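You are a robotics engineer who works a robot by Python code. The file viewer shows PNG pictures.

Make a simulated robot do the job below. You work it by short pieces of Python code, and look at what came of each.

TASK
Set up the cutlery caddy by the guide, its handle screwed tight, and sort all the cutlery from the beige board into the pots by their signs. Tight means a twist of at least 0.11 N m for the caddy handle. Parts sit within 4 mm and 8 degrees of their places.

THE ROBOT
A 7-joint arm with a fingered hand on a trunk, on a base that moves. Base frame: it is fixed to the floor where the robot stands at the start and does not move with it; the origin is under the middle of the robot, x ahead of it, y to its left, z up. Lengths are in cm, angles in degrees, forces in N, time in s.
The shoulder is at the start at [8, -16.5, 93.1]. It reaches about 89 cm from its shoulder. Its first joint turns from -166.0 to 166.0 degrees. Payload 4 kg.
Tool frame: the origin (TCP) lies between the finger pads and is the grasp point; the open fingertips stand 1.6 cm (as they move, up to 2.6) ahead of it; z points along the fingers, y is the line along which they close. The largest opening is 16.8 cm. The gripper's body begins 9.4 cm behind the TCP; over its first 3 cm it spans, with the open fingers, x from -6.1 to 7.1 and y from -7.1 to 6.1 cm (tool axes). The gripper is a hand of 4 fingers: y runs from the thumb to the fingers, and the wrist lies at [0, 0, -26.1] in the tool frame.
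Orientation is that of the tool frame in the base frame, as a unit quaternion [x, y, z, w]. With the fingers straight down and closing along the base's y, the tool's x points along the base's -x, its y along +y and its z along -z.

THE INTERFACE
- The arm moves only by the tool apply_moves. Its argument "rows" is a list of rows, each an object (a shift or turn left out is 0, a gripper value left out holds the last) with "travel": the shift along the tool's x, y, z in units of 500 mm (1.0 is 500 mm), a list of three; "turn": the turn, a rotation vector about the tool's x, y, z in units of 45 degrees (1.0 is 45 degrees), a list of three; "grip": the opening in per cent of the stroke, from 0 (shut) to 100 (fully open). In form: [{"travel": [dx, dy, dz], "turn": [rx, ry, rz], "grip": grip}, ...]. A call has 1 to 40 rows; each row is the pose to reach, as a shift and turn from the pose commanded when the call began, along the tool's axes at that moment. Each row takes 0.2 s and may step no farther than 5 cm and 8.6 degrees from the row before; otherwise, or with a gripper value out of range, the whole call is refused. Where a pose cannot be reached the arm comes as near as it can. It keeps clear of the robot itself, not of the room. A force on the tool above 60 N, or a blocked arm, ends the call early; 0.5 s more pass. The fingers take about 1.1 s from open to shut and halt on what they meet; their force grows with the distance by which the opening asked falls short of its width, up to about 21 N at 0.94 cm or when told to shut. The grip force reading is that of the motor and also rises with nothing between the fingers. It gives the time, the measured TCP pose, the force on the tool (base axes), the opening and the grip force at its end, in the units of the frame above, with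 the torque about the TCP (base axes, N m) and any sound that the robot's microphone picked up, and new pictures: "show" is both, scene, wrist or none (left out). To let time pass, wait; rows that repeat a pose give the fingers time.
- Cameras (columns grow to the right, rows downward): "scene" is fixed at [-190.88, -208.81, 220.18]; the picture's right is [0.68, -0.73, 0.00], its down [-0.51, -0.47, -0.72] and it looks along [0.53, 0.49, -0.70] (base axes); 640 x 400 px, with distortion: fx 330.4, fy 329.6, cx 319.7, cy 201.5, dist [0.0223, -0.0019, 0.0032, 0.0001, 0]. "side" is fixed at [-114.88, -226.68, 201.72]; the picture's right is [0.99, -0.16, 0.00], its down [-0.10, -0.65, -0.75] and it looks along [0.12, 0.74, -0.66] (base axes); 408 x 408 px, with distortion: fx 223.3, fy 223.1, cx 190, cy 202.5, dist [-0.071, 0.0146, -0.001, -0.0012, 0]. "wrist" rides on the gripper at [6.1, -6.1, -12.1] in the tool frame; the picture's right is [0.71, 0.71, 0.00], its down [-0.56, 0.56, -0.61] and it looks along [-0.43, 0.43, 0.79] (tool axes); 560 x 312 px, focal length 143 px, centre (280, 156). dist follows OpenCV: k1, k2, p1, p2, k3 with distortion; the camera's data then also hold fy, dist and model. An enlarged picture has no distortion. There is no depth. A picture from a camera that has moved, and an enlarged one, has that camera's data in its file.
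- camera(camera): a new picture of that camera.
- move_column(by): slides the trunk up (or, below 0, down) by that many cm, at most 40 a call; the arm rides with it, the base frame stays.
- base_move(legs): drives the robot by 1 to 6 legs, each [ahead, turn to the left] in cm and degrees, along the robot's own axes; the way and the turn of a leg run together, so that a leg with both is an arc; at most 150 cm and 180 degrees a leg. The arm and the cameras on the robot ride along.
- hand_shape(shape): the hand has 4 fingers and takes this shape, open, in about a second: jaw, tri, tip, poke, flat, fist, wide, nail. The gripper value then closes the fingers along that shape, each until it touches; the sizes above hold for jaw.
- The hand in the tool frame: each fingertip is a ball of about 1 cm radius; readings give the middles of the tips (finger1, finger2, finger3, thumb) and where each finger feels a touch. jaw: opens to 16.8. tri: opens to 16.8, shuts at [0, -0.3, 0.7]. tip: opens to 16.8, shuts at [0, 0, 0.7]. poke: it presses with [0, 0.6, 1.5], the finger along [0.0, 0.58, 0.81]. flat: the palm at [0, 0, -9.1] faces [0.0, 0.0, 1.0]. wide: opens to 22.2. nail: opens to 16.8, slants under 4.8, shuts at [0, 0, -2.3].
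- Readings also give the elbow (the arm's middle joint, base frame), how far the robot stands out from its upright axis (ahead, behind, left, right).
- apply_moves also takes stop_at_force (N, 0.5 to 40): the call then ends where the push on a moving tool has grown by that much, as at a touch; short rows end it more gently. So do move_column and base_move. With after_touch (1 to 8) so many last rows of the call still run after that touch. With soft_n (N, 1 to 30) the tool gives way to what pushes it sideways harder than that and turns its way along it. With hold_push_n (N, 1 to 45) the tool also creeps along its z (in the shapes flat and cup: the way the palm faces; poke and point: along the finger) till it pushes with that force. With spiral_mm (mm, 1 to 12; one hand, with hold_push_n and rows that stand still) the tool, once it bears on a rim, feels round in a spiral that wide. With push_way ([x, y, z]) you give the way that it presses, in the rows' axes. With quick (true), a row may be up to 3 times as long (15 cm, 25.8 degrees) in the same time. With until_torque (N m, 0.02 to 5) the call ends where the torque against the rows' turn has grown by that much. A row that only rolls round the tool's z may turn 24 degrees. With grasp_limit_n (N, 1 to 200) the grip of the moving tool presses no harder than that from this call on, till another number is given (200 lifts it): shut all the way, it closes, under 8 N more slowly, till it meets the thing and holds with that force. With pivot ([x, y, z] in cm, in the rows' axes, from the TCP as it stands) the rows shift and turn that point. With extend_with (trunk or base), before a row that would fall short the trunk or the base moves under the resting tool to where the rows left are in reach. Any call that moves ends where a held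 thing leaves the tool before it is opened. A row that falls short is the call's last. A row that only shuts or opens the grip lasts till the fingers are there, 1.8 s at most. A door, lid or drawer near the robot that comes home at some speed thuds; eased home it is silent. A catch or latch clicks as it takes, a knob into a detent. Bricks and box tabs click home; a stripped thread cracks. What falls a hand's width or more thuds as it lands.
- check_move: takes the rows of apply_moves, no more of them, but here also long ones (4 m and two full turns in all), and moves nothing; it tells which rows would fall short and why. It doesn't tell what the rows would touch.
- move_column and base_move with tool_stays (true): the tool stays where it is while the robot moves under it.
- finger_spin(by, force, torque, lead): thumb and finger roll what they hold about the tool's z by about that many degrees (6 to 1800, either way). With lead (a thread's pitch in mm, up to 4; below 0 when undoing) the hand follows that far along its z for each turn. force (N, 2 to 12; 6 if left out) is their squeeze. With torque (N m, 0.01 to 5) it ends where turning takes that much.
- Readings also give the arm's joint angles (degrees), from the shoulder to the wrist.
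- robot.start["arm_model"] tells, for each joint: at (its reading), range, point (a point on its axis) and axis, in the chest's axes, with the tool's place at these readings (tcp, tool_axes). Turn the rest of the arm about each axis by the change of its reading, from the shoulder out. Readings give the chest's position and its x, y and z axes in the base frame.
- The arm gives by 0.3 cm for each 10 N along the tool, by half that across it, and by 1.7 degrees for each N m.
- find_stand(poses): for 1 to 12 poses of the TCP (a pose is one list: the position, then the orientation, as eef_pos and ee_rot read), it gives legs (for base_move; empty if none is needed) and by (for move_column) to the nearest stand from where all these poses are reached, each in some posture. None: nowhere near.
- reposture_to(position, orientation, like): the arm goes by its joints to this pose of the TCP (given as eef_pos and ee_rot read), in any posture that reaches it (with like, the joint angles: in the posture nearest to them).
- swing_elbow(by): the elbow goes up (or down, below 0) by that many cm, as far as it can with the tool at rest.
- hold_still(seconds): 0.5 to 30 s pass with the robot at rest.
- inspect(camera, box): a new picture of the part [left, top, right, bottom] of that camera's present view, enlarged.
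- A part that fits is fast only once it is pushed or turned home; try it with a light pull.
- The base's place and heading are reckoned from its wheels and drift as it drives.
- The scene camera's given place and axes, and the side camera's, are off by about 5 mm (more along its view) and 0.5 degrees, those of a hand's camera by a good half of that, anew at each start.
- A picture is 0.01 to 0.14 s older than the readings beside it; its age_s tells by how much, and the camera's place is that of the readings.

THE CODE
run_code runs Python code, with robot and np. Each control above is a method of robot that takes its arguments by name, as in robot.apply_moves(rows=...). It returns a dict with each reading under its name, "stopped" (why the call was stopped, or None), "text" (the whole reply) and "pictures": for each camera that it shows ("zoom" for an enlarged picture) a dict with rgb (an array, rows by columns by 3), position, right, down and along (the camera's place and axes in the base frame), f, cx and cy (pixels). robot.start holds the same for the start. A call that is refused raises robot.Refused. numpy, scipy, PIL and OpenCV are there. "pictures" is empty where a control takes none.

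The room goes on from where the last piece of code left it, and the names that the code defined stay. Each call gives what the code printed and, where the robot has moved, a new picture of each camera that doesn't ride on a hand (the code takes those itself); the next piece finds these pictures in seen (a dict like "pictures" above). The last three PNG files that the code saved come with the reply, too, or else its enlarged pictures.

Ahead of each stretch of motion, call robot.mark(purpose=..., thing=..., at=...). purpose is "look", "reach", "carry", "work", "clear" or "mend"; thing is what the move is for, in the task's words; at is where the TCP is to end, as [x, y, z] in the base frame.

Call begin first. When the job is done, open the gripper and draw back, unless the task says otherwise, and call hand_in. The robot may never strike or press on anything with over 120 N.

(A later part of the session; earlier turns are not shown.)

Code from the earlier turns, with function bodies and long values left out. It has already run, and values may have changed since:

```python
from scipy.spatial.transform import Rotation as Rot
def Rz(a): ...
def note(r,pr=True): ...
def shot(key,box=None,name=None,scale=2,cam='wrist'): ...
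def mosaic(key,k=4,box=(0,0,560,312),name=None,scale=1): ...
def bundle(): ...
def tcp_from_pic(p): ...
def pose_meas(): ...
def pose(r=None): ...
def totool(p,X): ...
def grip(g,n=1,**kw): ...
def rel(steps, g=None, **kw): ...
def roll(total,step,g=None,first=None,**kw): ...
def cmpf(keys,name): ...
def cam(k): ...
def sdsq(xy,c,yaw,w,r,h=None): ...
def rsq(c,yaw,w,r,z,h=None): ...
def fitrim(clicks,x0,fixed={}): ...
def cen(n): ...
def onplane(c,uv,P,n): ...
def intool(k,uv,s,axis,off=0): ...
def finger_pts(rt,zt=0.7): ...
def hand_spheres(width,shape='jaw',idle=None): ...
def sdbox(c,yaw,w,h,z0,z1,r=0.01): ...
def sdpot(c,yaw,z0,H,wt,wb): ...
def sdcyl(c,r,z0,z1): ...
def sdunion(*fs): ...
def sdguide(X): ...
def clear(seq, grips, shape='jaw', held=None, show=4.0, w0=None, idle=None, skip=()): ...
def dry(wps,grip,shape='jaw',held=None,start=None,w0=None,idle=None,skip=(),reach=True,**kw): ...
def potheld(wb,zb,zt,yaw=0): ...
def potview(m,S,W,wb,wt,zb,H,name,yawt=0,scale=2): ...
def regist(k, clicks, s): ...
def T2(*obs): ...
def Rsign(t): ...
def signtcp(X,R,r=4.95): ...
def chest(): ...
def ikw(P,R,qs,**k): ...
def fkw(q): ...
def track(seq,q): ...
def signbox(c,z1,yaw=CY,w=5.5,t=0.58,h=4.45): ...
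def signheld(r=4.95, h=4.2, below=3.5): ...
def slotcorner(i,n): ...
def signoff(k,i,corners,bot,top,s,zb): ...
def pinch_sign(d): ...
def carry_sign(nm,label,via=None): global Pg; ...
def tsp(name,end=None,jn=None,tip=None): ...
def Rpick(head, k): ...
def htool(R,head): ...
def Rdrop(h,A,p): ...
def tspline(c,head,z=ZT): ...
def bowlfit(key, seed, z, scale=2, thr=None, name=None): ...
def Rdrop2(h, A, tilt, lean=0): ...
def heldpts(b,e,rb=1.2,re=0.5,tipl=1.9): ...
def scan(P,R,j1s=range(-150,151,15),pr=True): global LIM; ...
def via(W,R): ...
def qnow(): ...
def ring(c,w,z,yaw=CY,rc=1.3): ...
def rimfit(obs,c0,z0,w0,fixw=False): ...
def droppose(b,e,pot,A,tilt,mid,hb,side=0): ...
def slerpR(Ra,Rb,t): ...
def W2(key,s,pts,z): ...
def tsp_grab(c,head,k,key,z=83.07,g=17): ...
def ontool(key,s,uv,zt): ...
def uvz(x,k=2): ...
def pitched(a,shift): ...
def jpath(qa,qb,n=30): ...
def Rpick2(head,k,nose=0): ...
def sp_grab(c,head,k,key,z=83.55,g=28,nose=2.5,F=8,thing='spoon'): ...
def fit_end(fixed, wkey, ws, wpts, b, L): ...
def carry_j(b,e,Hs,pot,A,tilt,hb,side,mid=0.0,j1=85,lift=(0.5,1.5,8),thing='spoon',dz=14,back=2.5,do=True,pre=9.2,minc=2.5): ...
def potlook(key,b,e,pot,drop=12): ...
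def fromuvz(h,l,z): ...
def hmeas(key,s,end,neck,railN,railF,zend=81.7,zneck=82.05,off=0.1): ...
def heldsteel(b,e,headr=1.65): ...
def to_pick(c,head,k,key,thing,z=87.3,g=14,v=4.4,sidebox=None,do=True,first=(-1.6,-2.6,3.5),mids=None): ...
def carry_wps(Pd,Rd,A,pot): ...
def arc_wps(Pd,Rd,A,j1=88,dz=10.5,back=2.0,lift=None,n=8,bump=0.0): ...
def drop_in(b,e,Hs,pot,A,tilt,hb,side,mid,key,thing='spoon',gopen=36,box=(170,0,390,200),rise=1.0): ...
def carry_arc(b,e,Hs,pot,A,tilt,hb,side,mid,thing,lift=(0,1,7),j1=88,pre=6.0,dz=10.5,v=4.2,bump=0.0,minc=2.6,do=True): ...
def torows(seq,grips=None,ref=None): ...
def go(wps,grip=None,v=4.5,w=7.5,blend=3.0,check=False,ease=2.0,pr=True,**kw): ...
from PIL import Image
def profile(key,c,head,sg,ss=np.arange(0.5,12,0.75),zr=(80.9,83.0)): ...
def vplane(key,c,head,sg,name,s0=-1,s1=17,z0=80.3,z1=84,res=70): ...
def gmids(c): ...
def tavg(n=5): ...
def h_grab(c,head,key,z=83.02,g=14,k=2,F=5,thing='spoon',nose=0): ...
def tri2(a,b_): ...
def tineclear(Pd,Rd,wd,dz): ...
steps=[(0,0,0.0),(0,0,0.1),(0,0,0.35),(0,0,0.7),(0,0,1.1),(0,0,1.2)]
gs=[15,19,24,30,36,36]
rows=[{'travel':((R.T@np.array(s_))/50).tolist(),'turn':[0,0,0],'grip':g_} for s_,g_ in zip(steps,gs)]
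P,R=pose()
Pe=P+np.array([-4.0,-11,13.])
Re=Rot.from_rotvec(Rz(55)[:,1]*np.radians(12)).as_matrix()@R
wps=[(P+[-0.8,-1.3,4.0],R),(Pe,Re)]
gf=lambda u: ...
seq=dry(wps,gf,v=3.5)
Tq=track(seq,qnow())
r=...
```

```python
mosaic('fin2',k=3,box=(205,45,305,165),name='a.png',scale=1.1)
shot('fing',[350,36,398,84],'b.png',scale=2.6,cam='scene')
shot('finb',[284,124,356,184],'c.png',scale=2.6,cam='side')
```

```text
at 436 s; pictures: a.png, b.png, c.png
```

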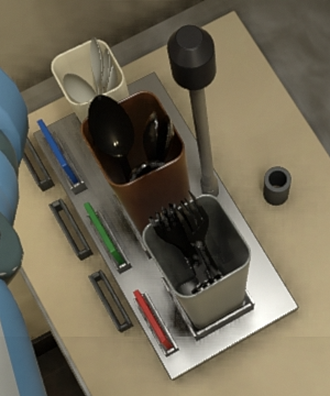

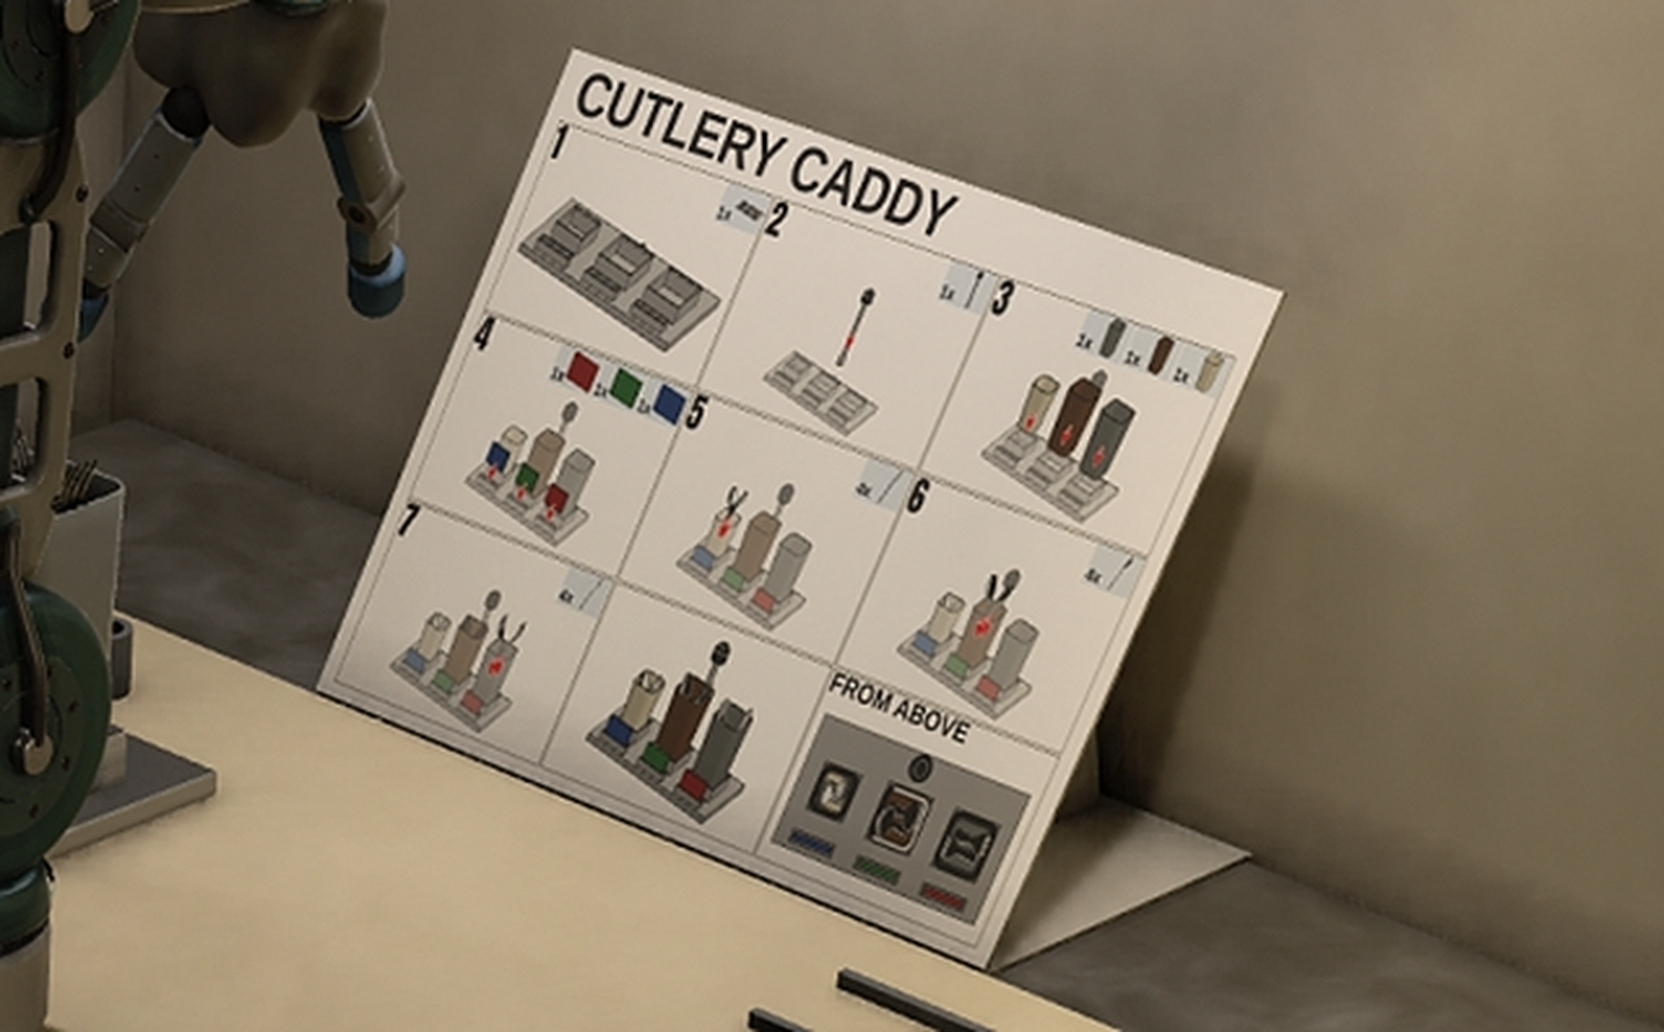

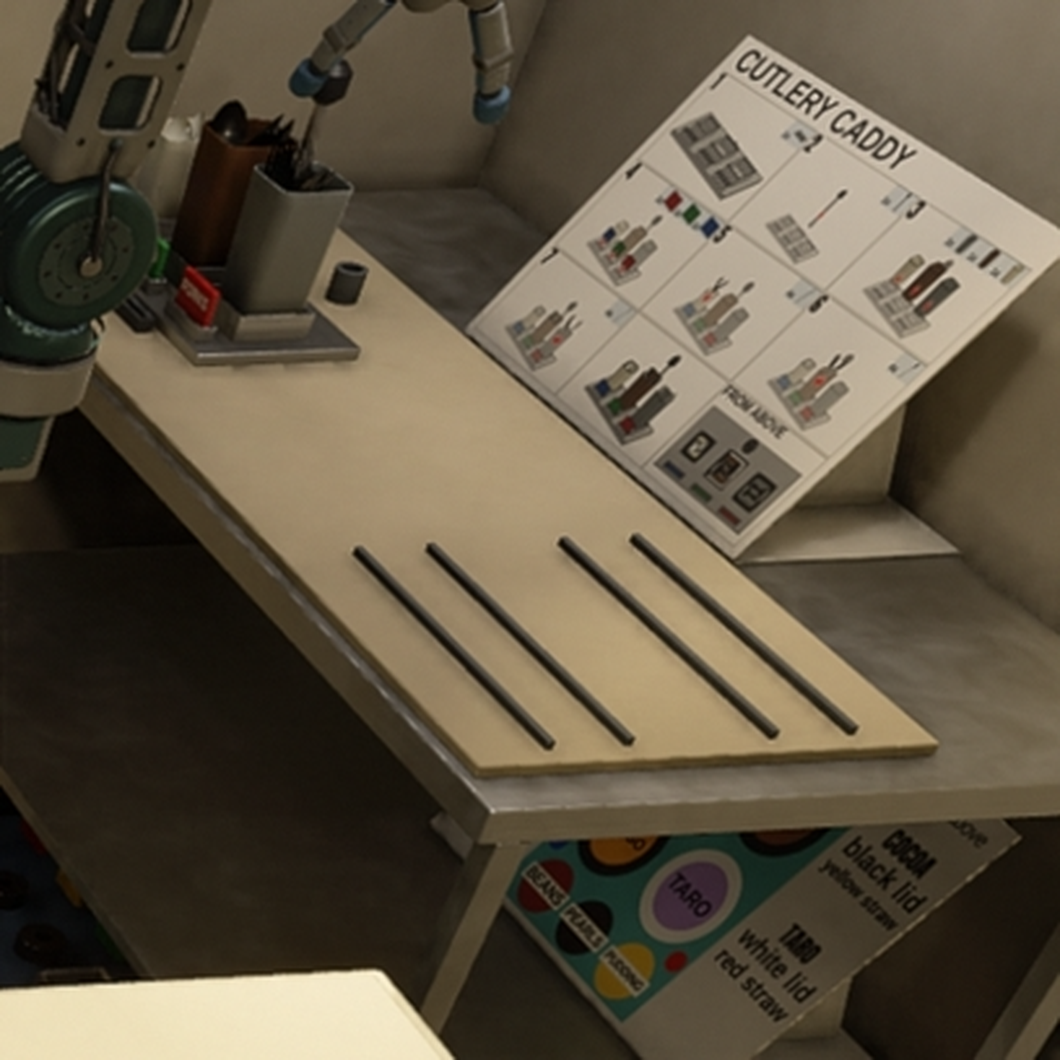

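```python
def bright(p,name,s):
    im=np.asarray(p['rgb']).astype(float); Image.fromarray((255*(im/255)**0.55).astype(np.uint8)).resize((int(im.shape[1]*s),int(im.shape[0]*s)),Image.LANCZOS).save(name)
bright(shot('fz1',[222,84,312,140]),'a.png',2.4); bright(shot('fz2',[200,50,290,106]),'b.png',2.4)
bright(shot('fz3',[294,116,316,138],cam='side'),'c.png',2.4)
```

```text
at 436 s; pictures: a.png, b.png, c.png
```

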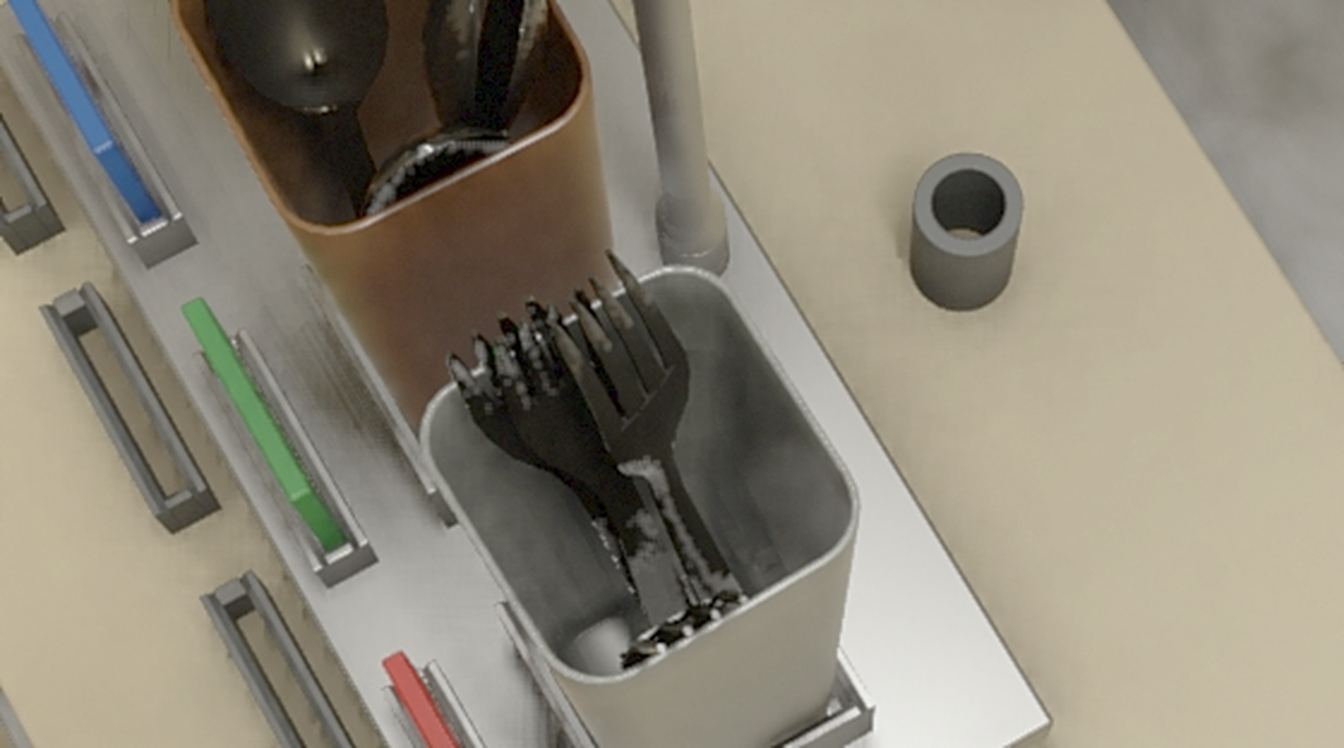

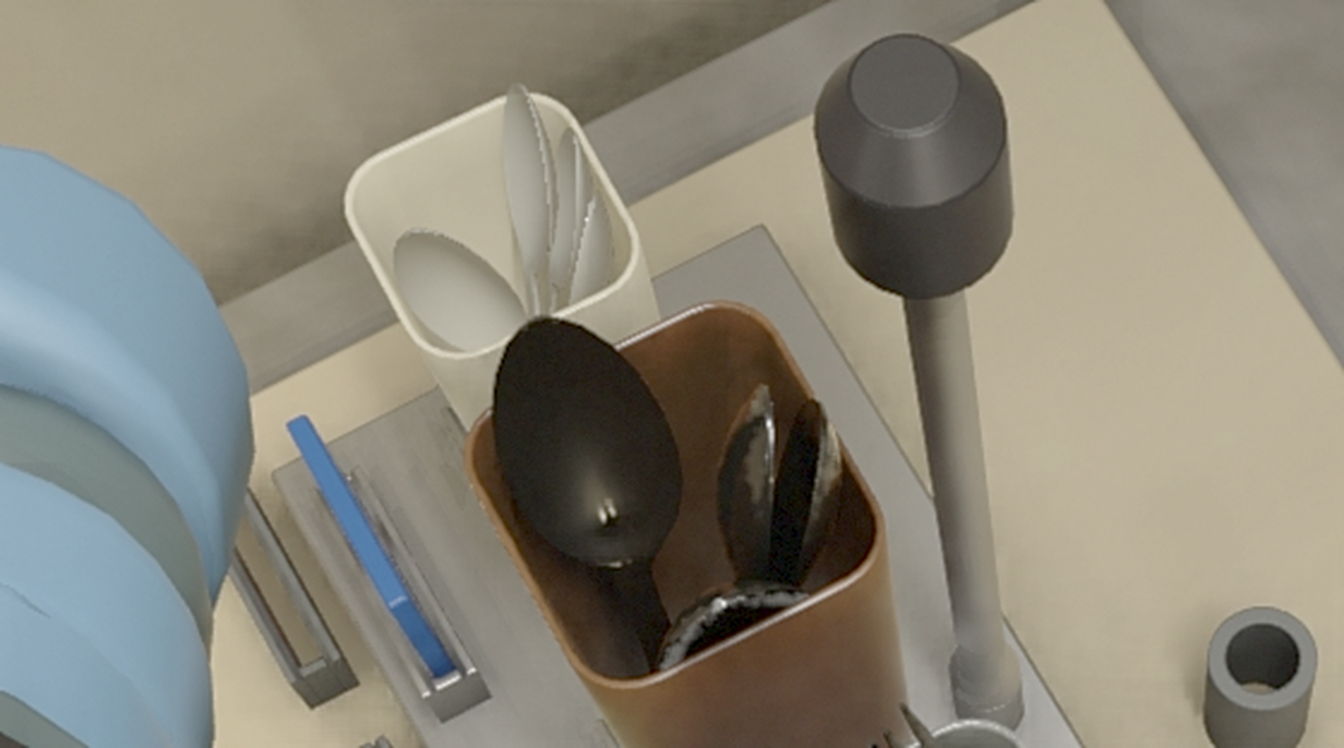

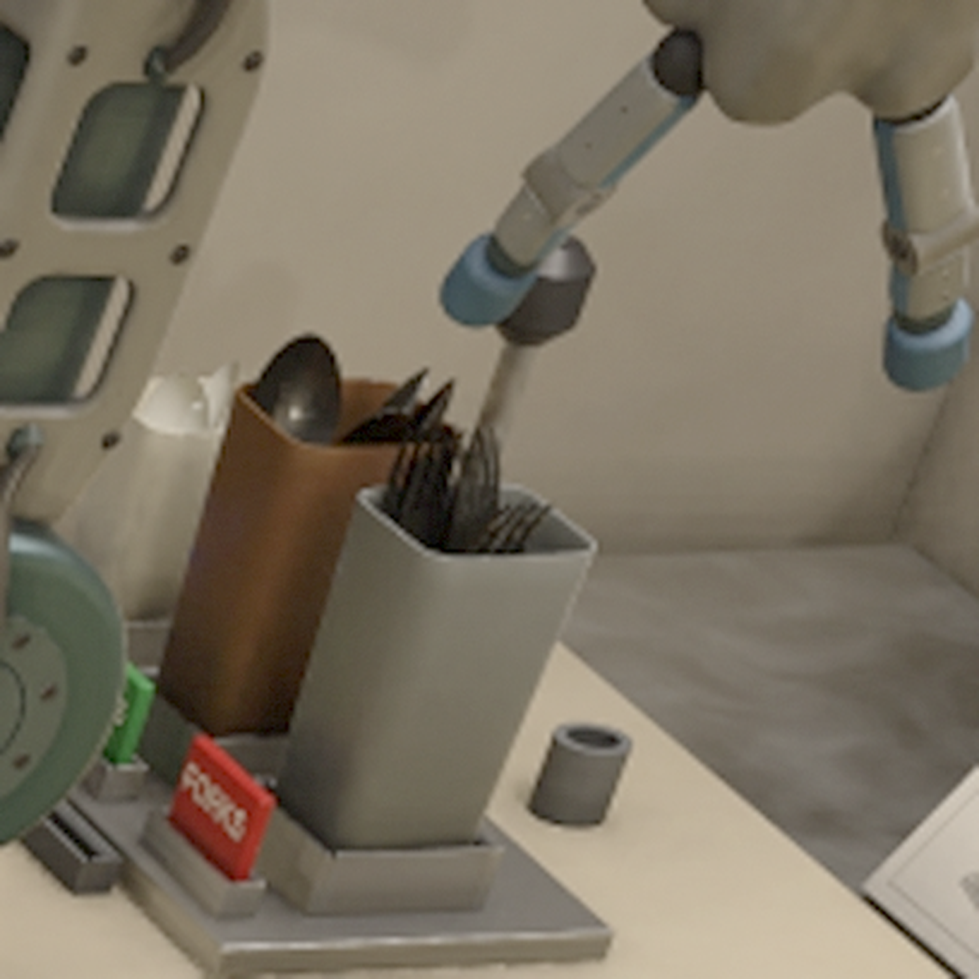

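Request:
hand_in()

```text
Handed in.
```

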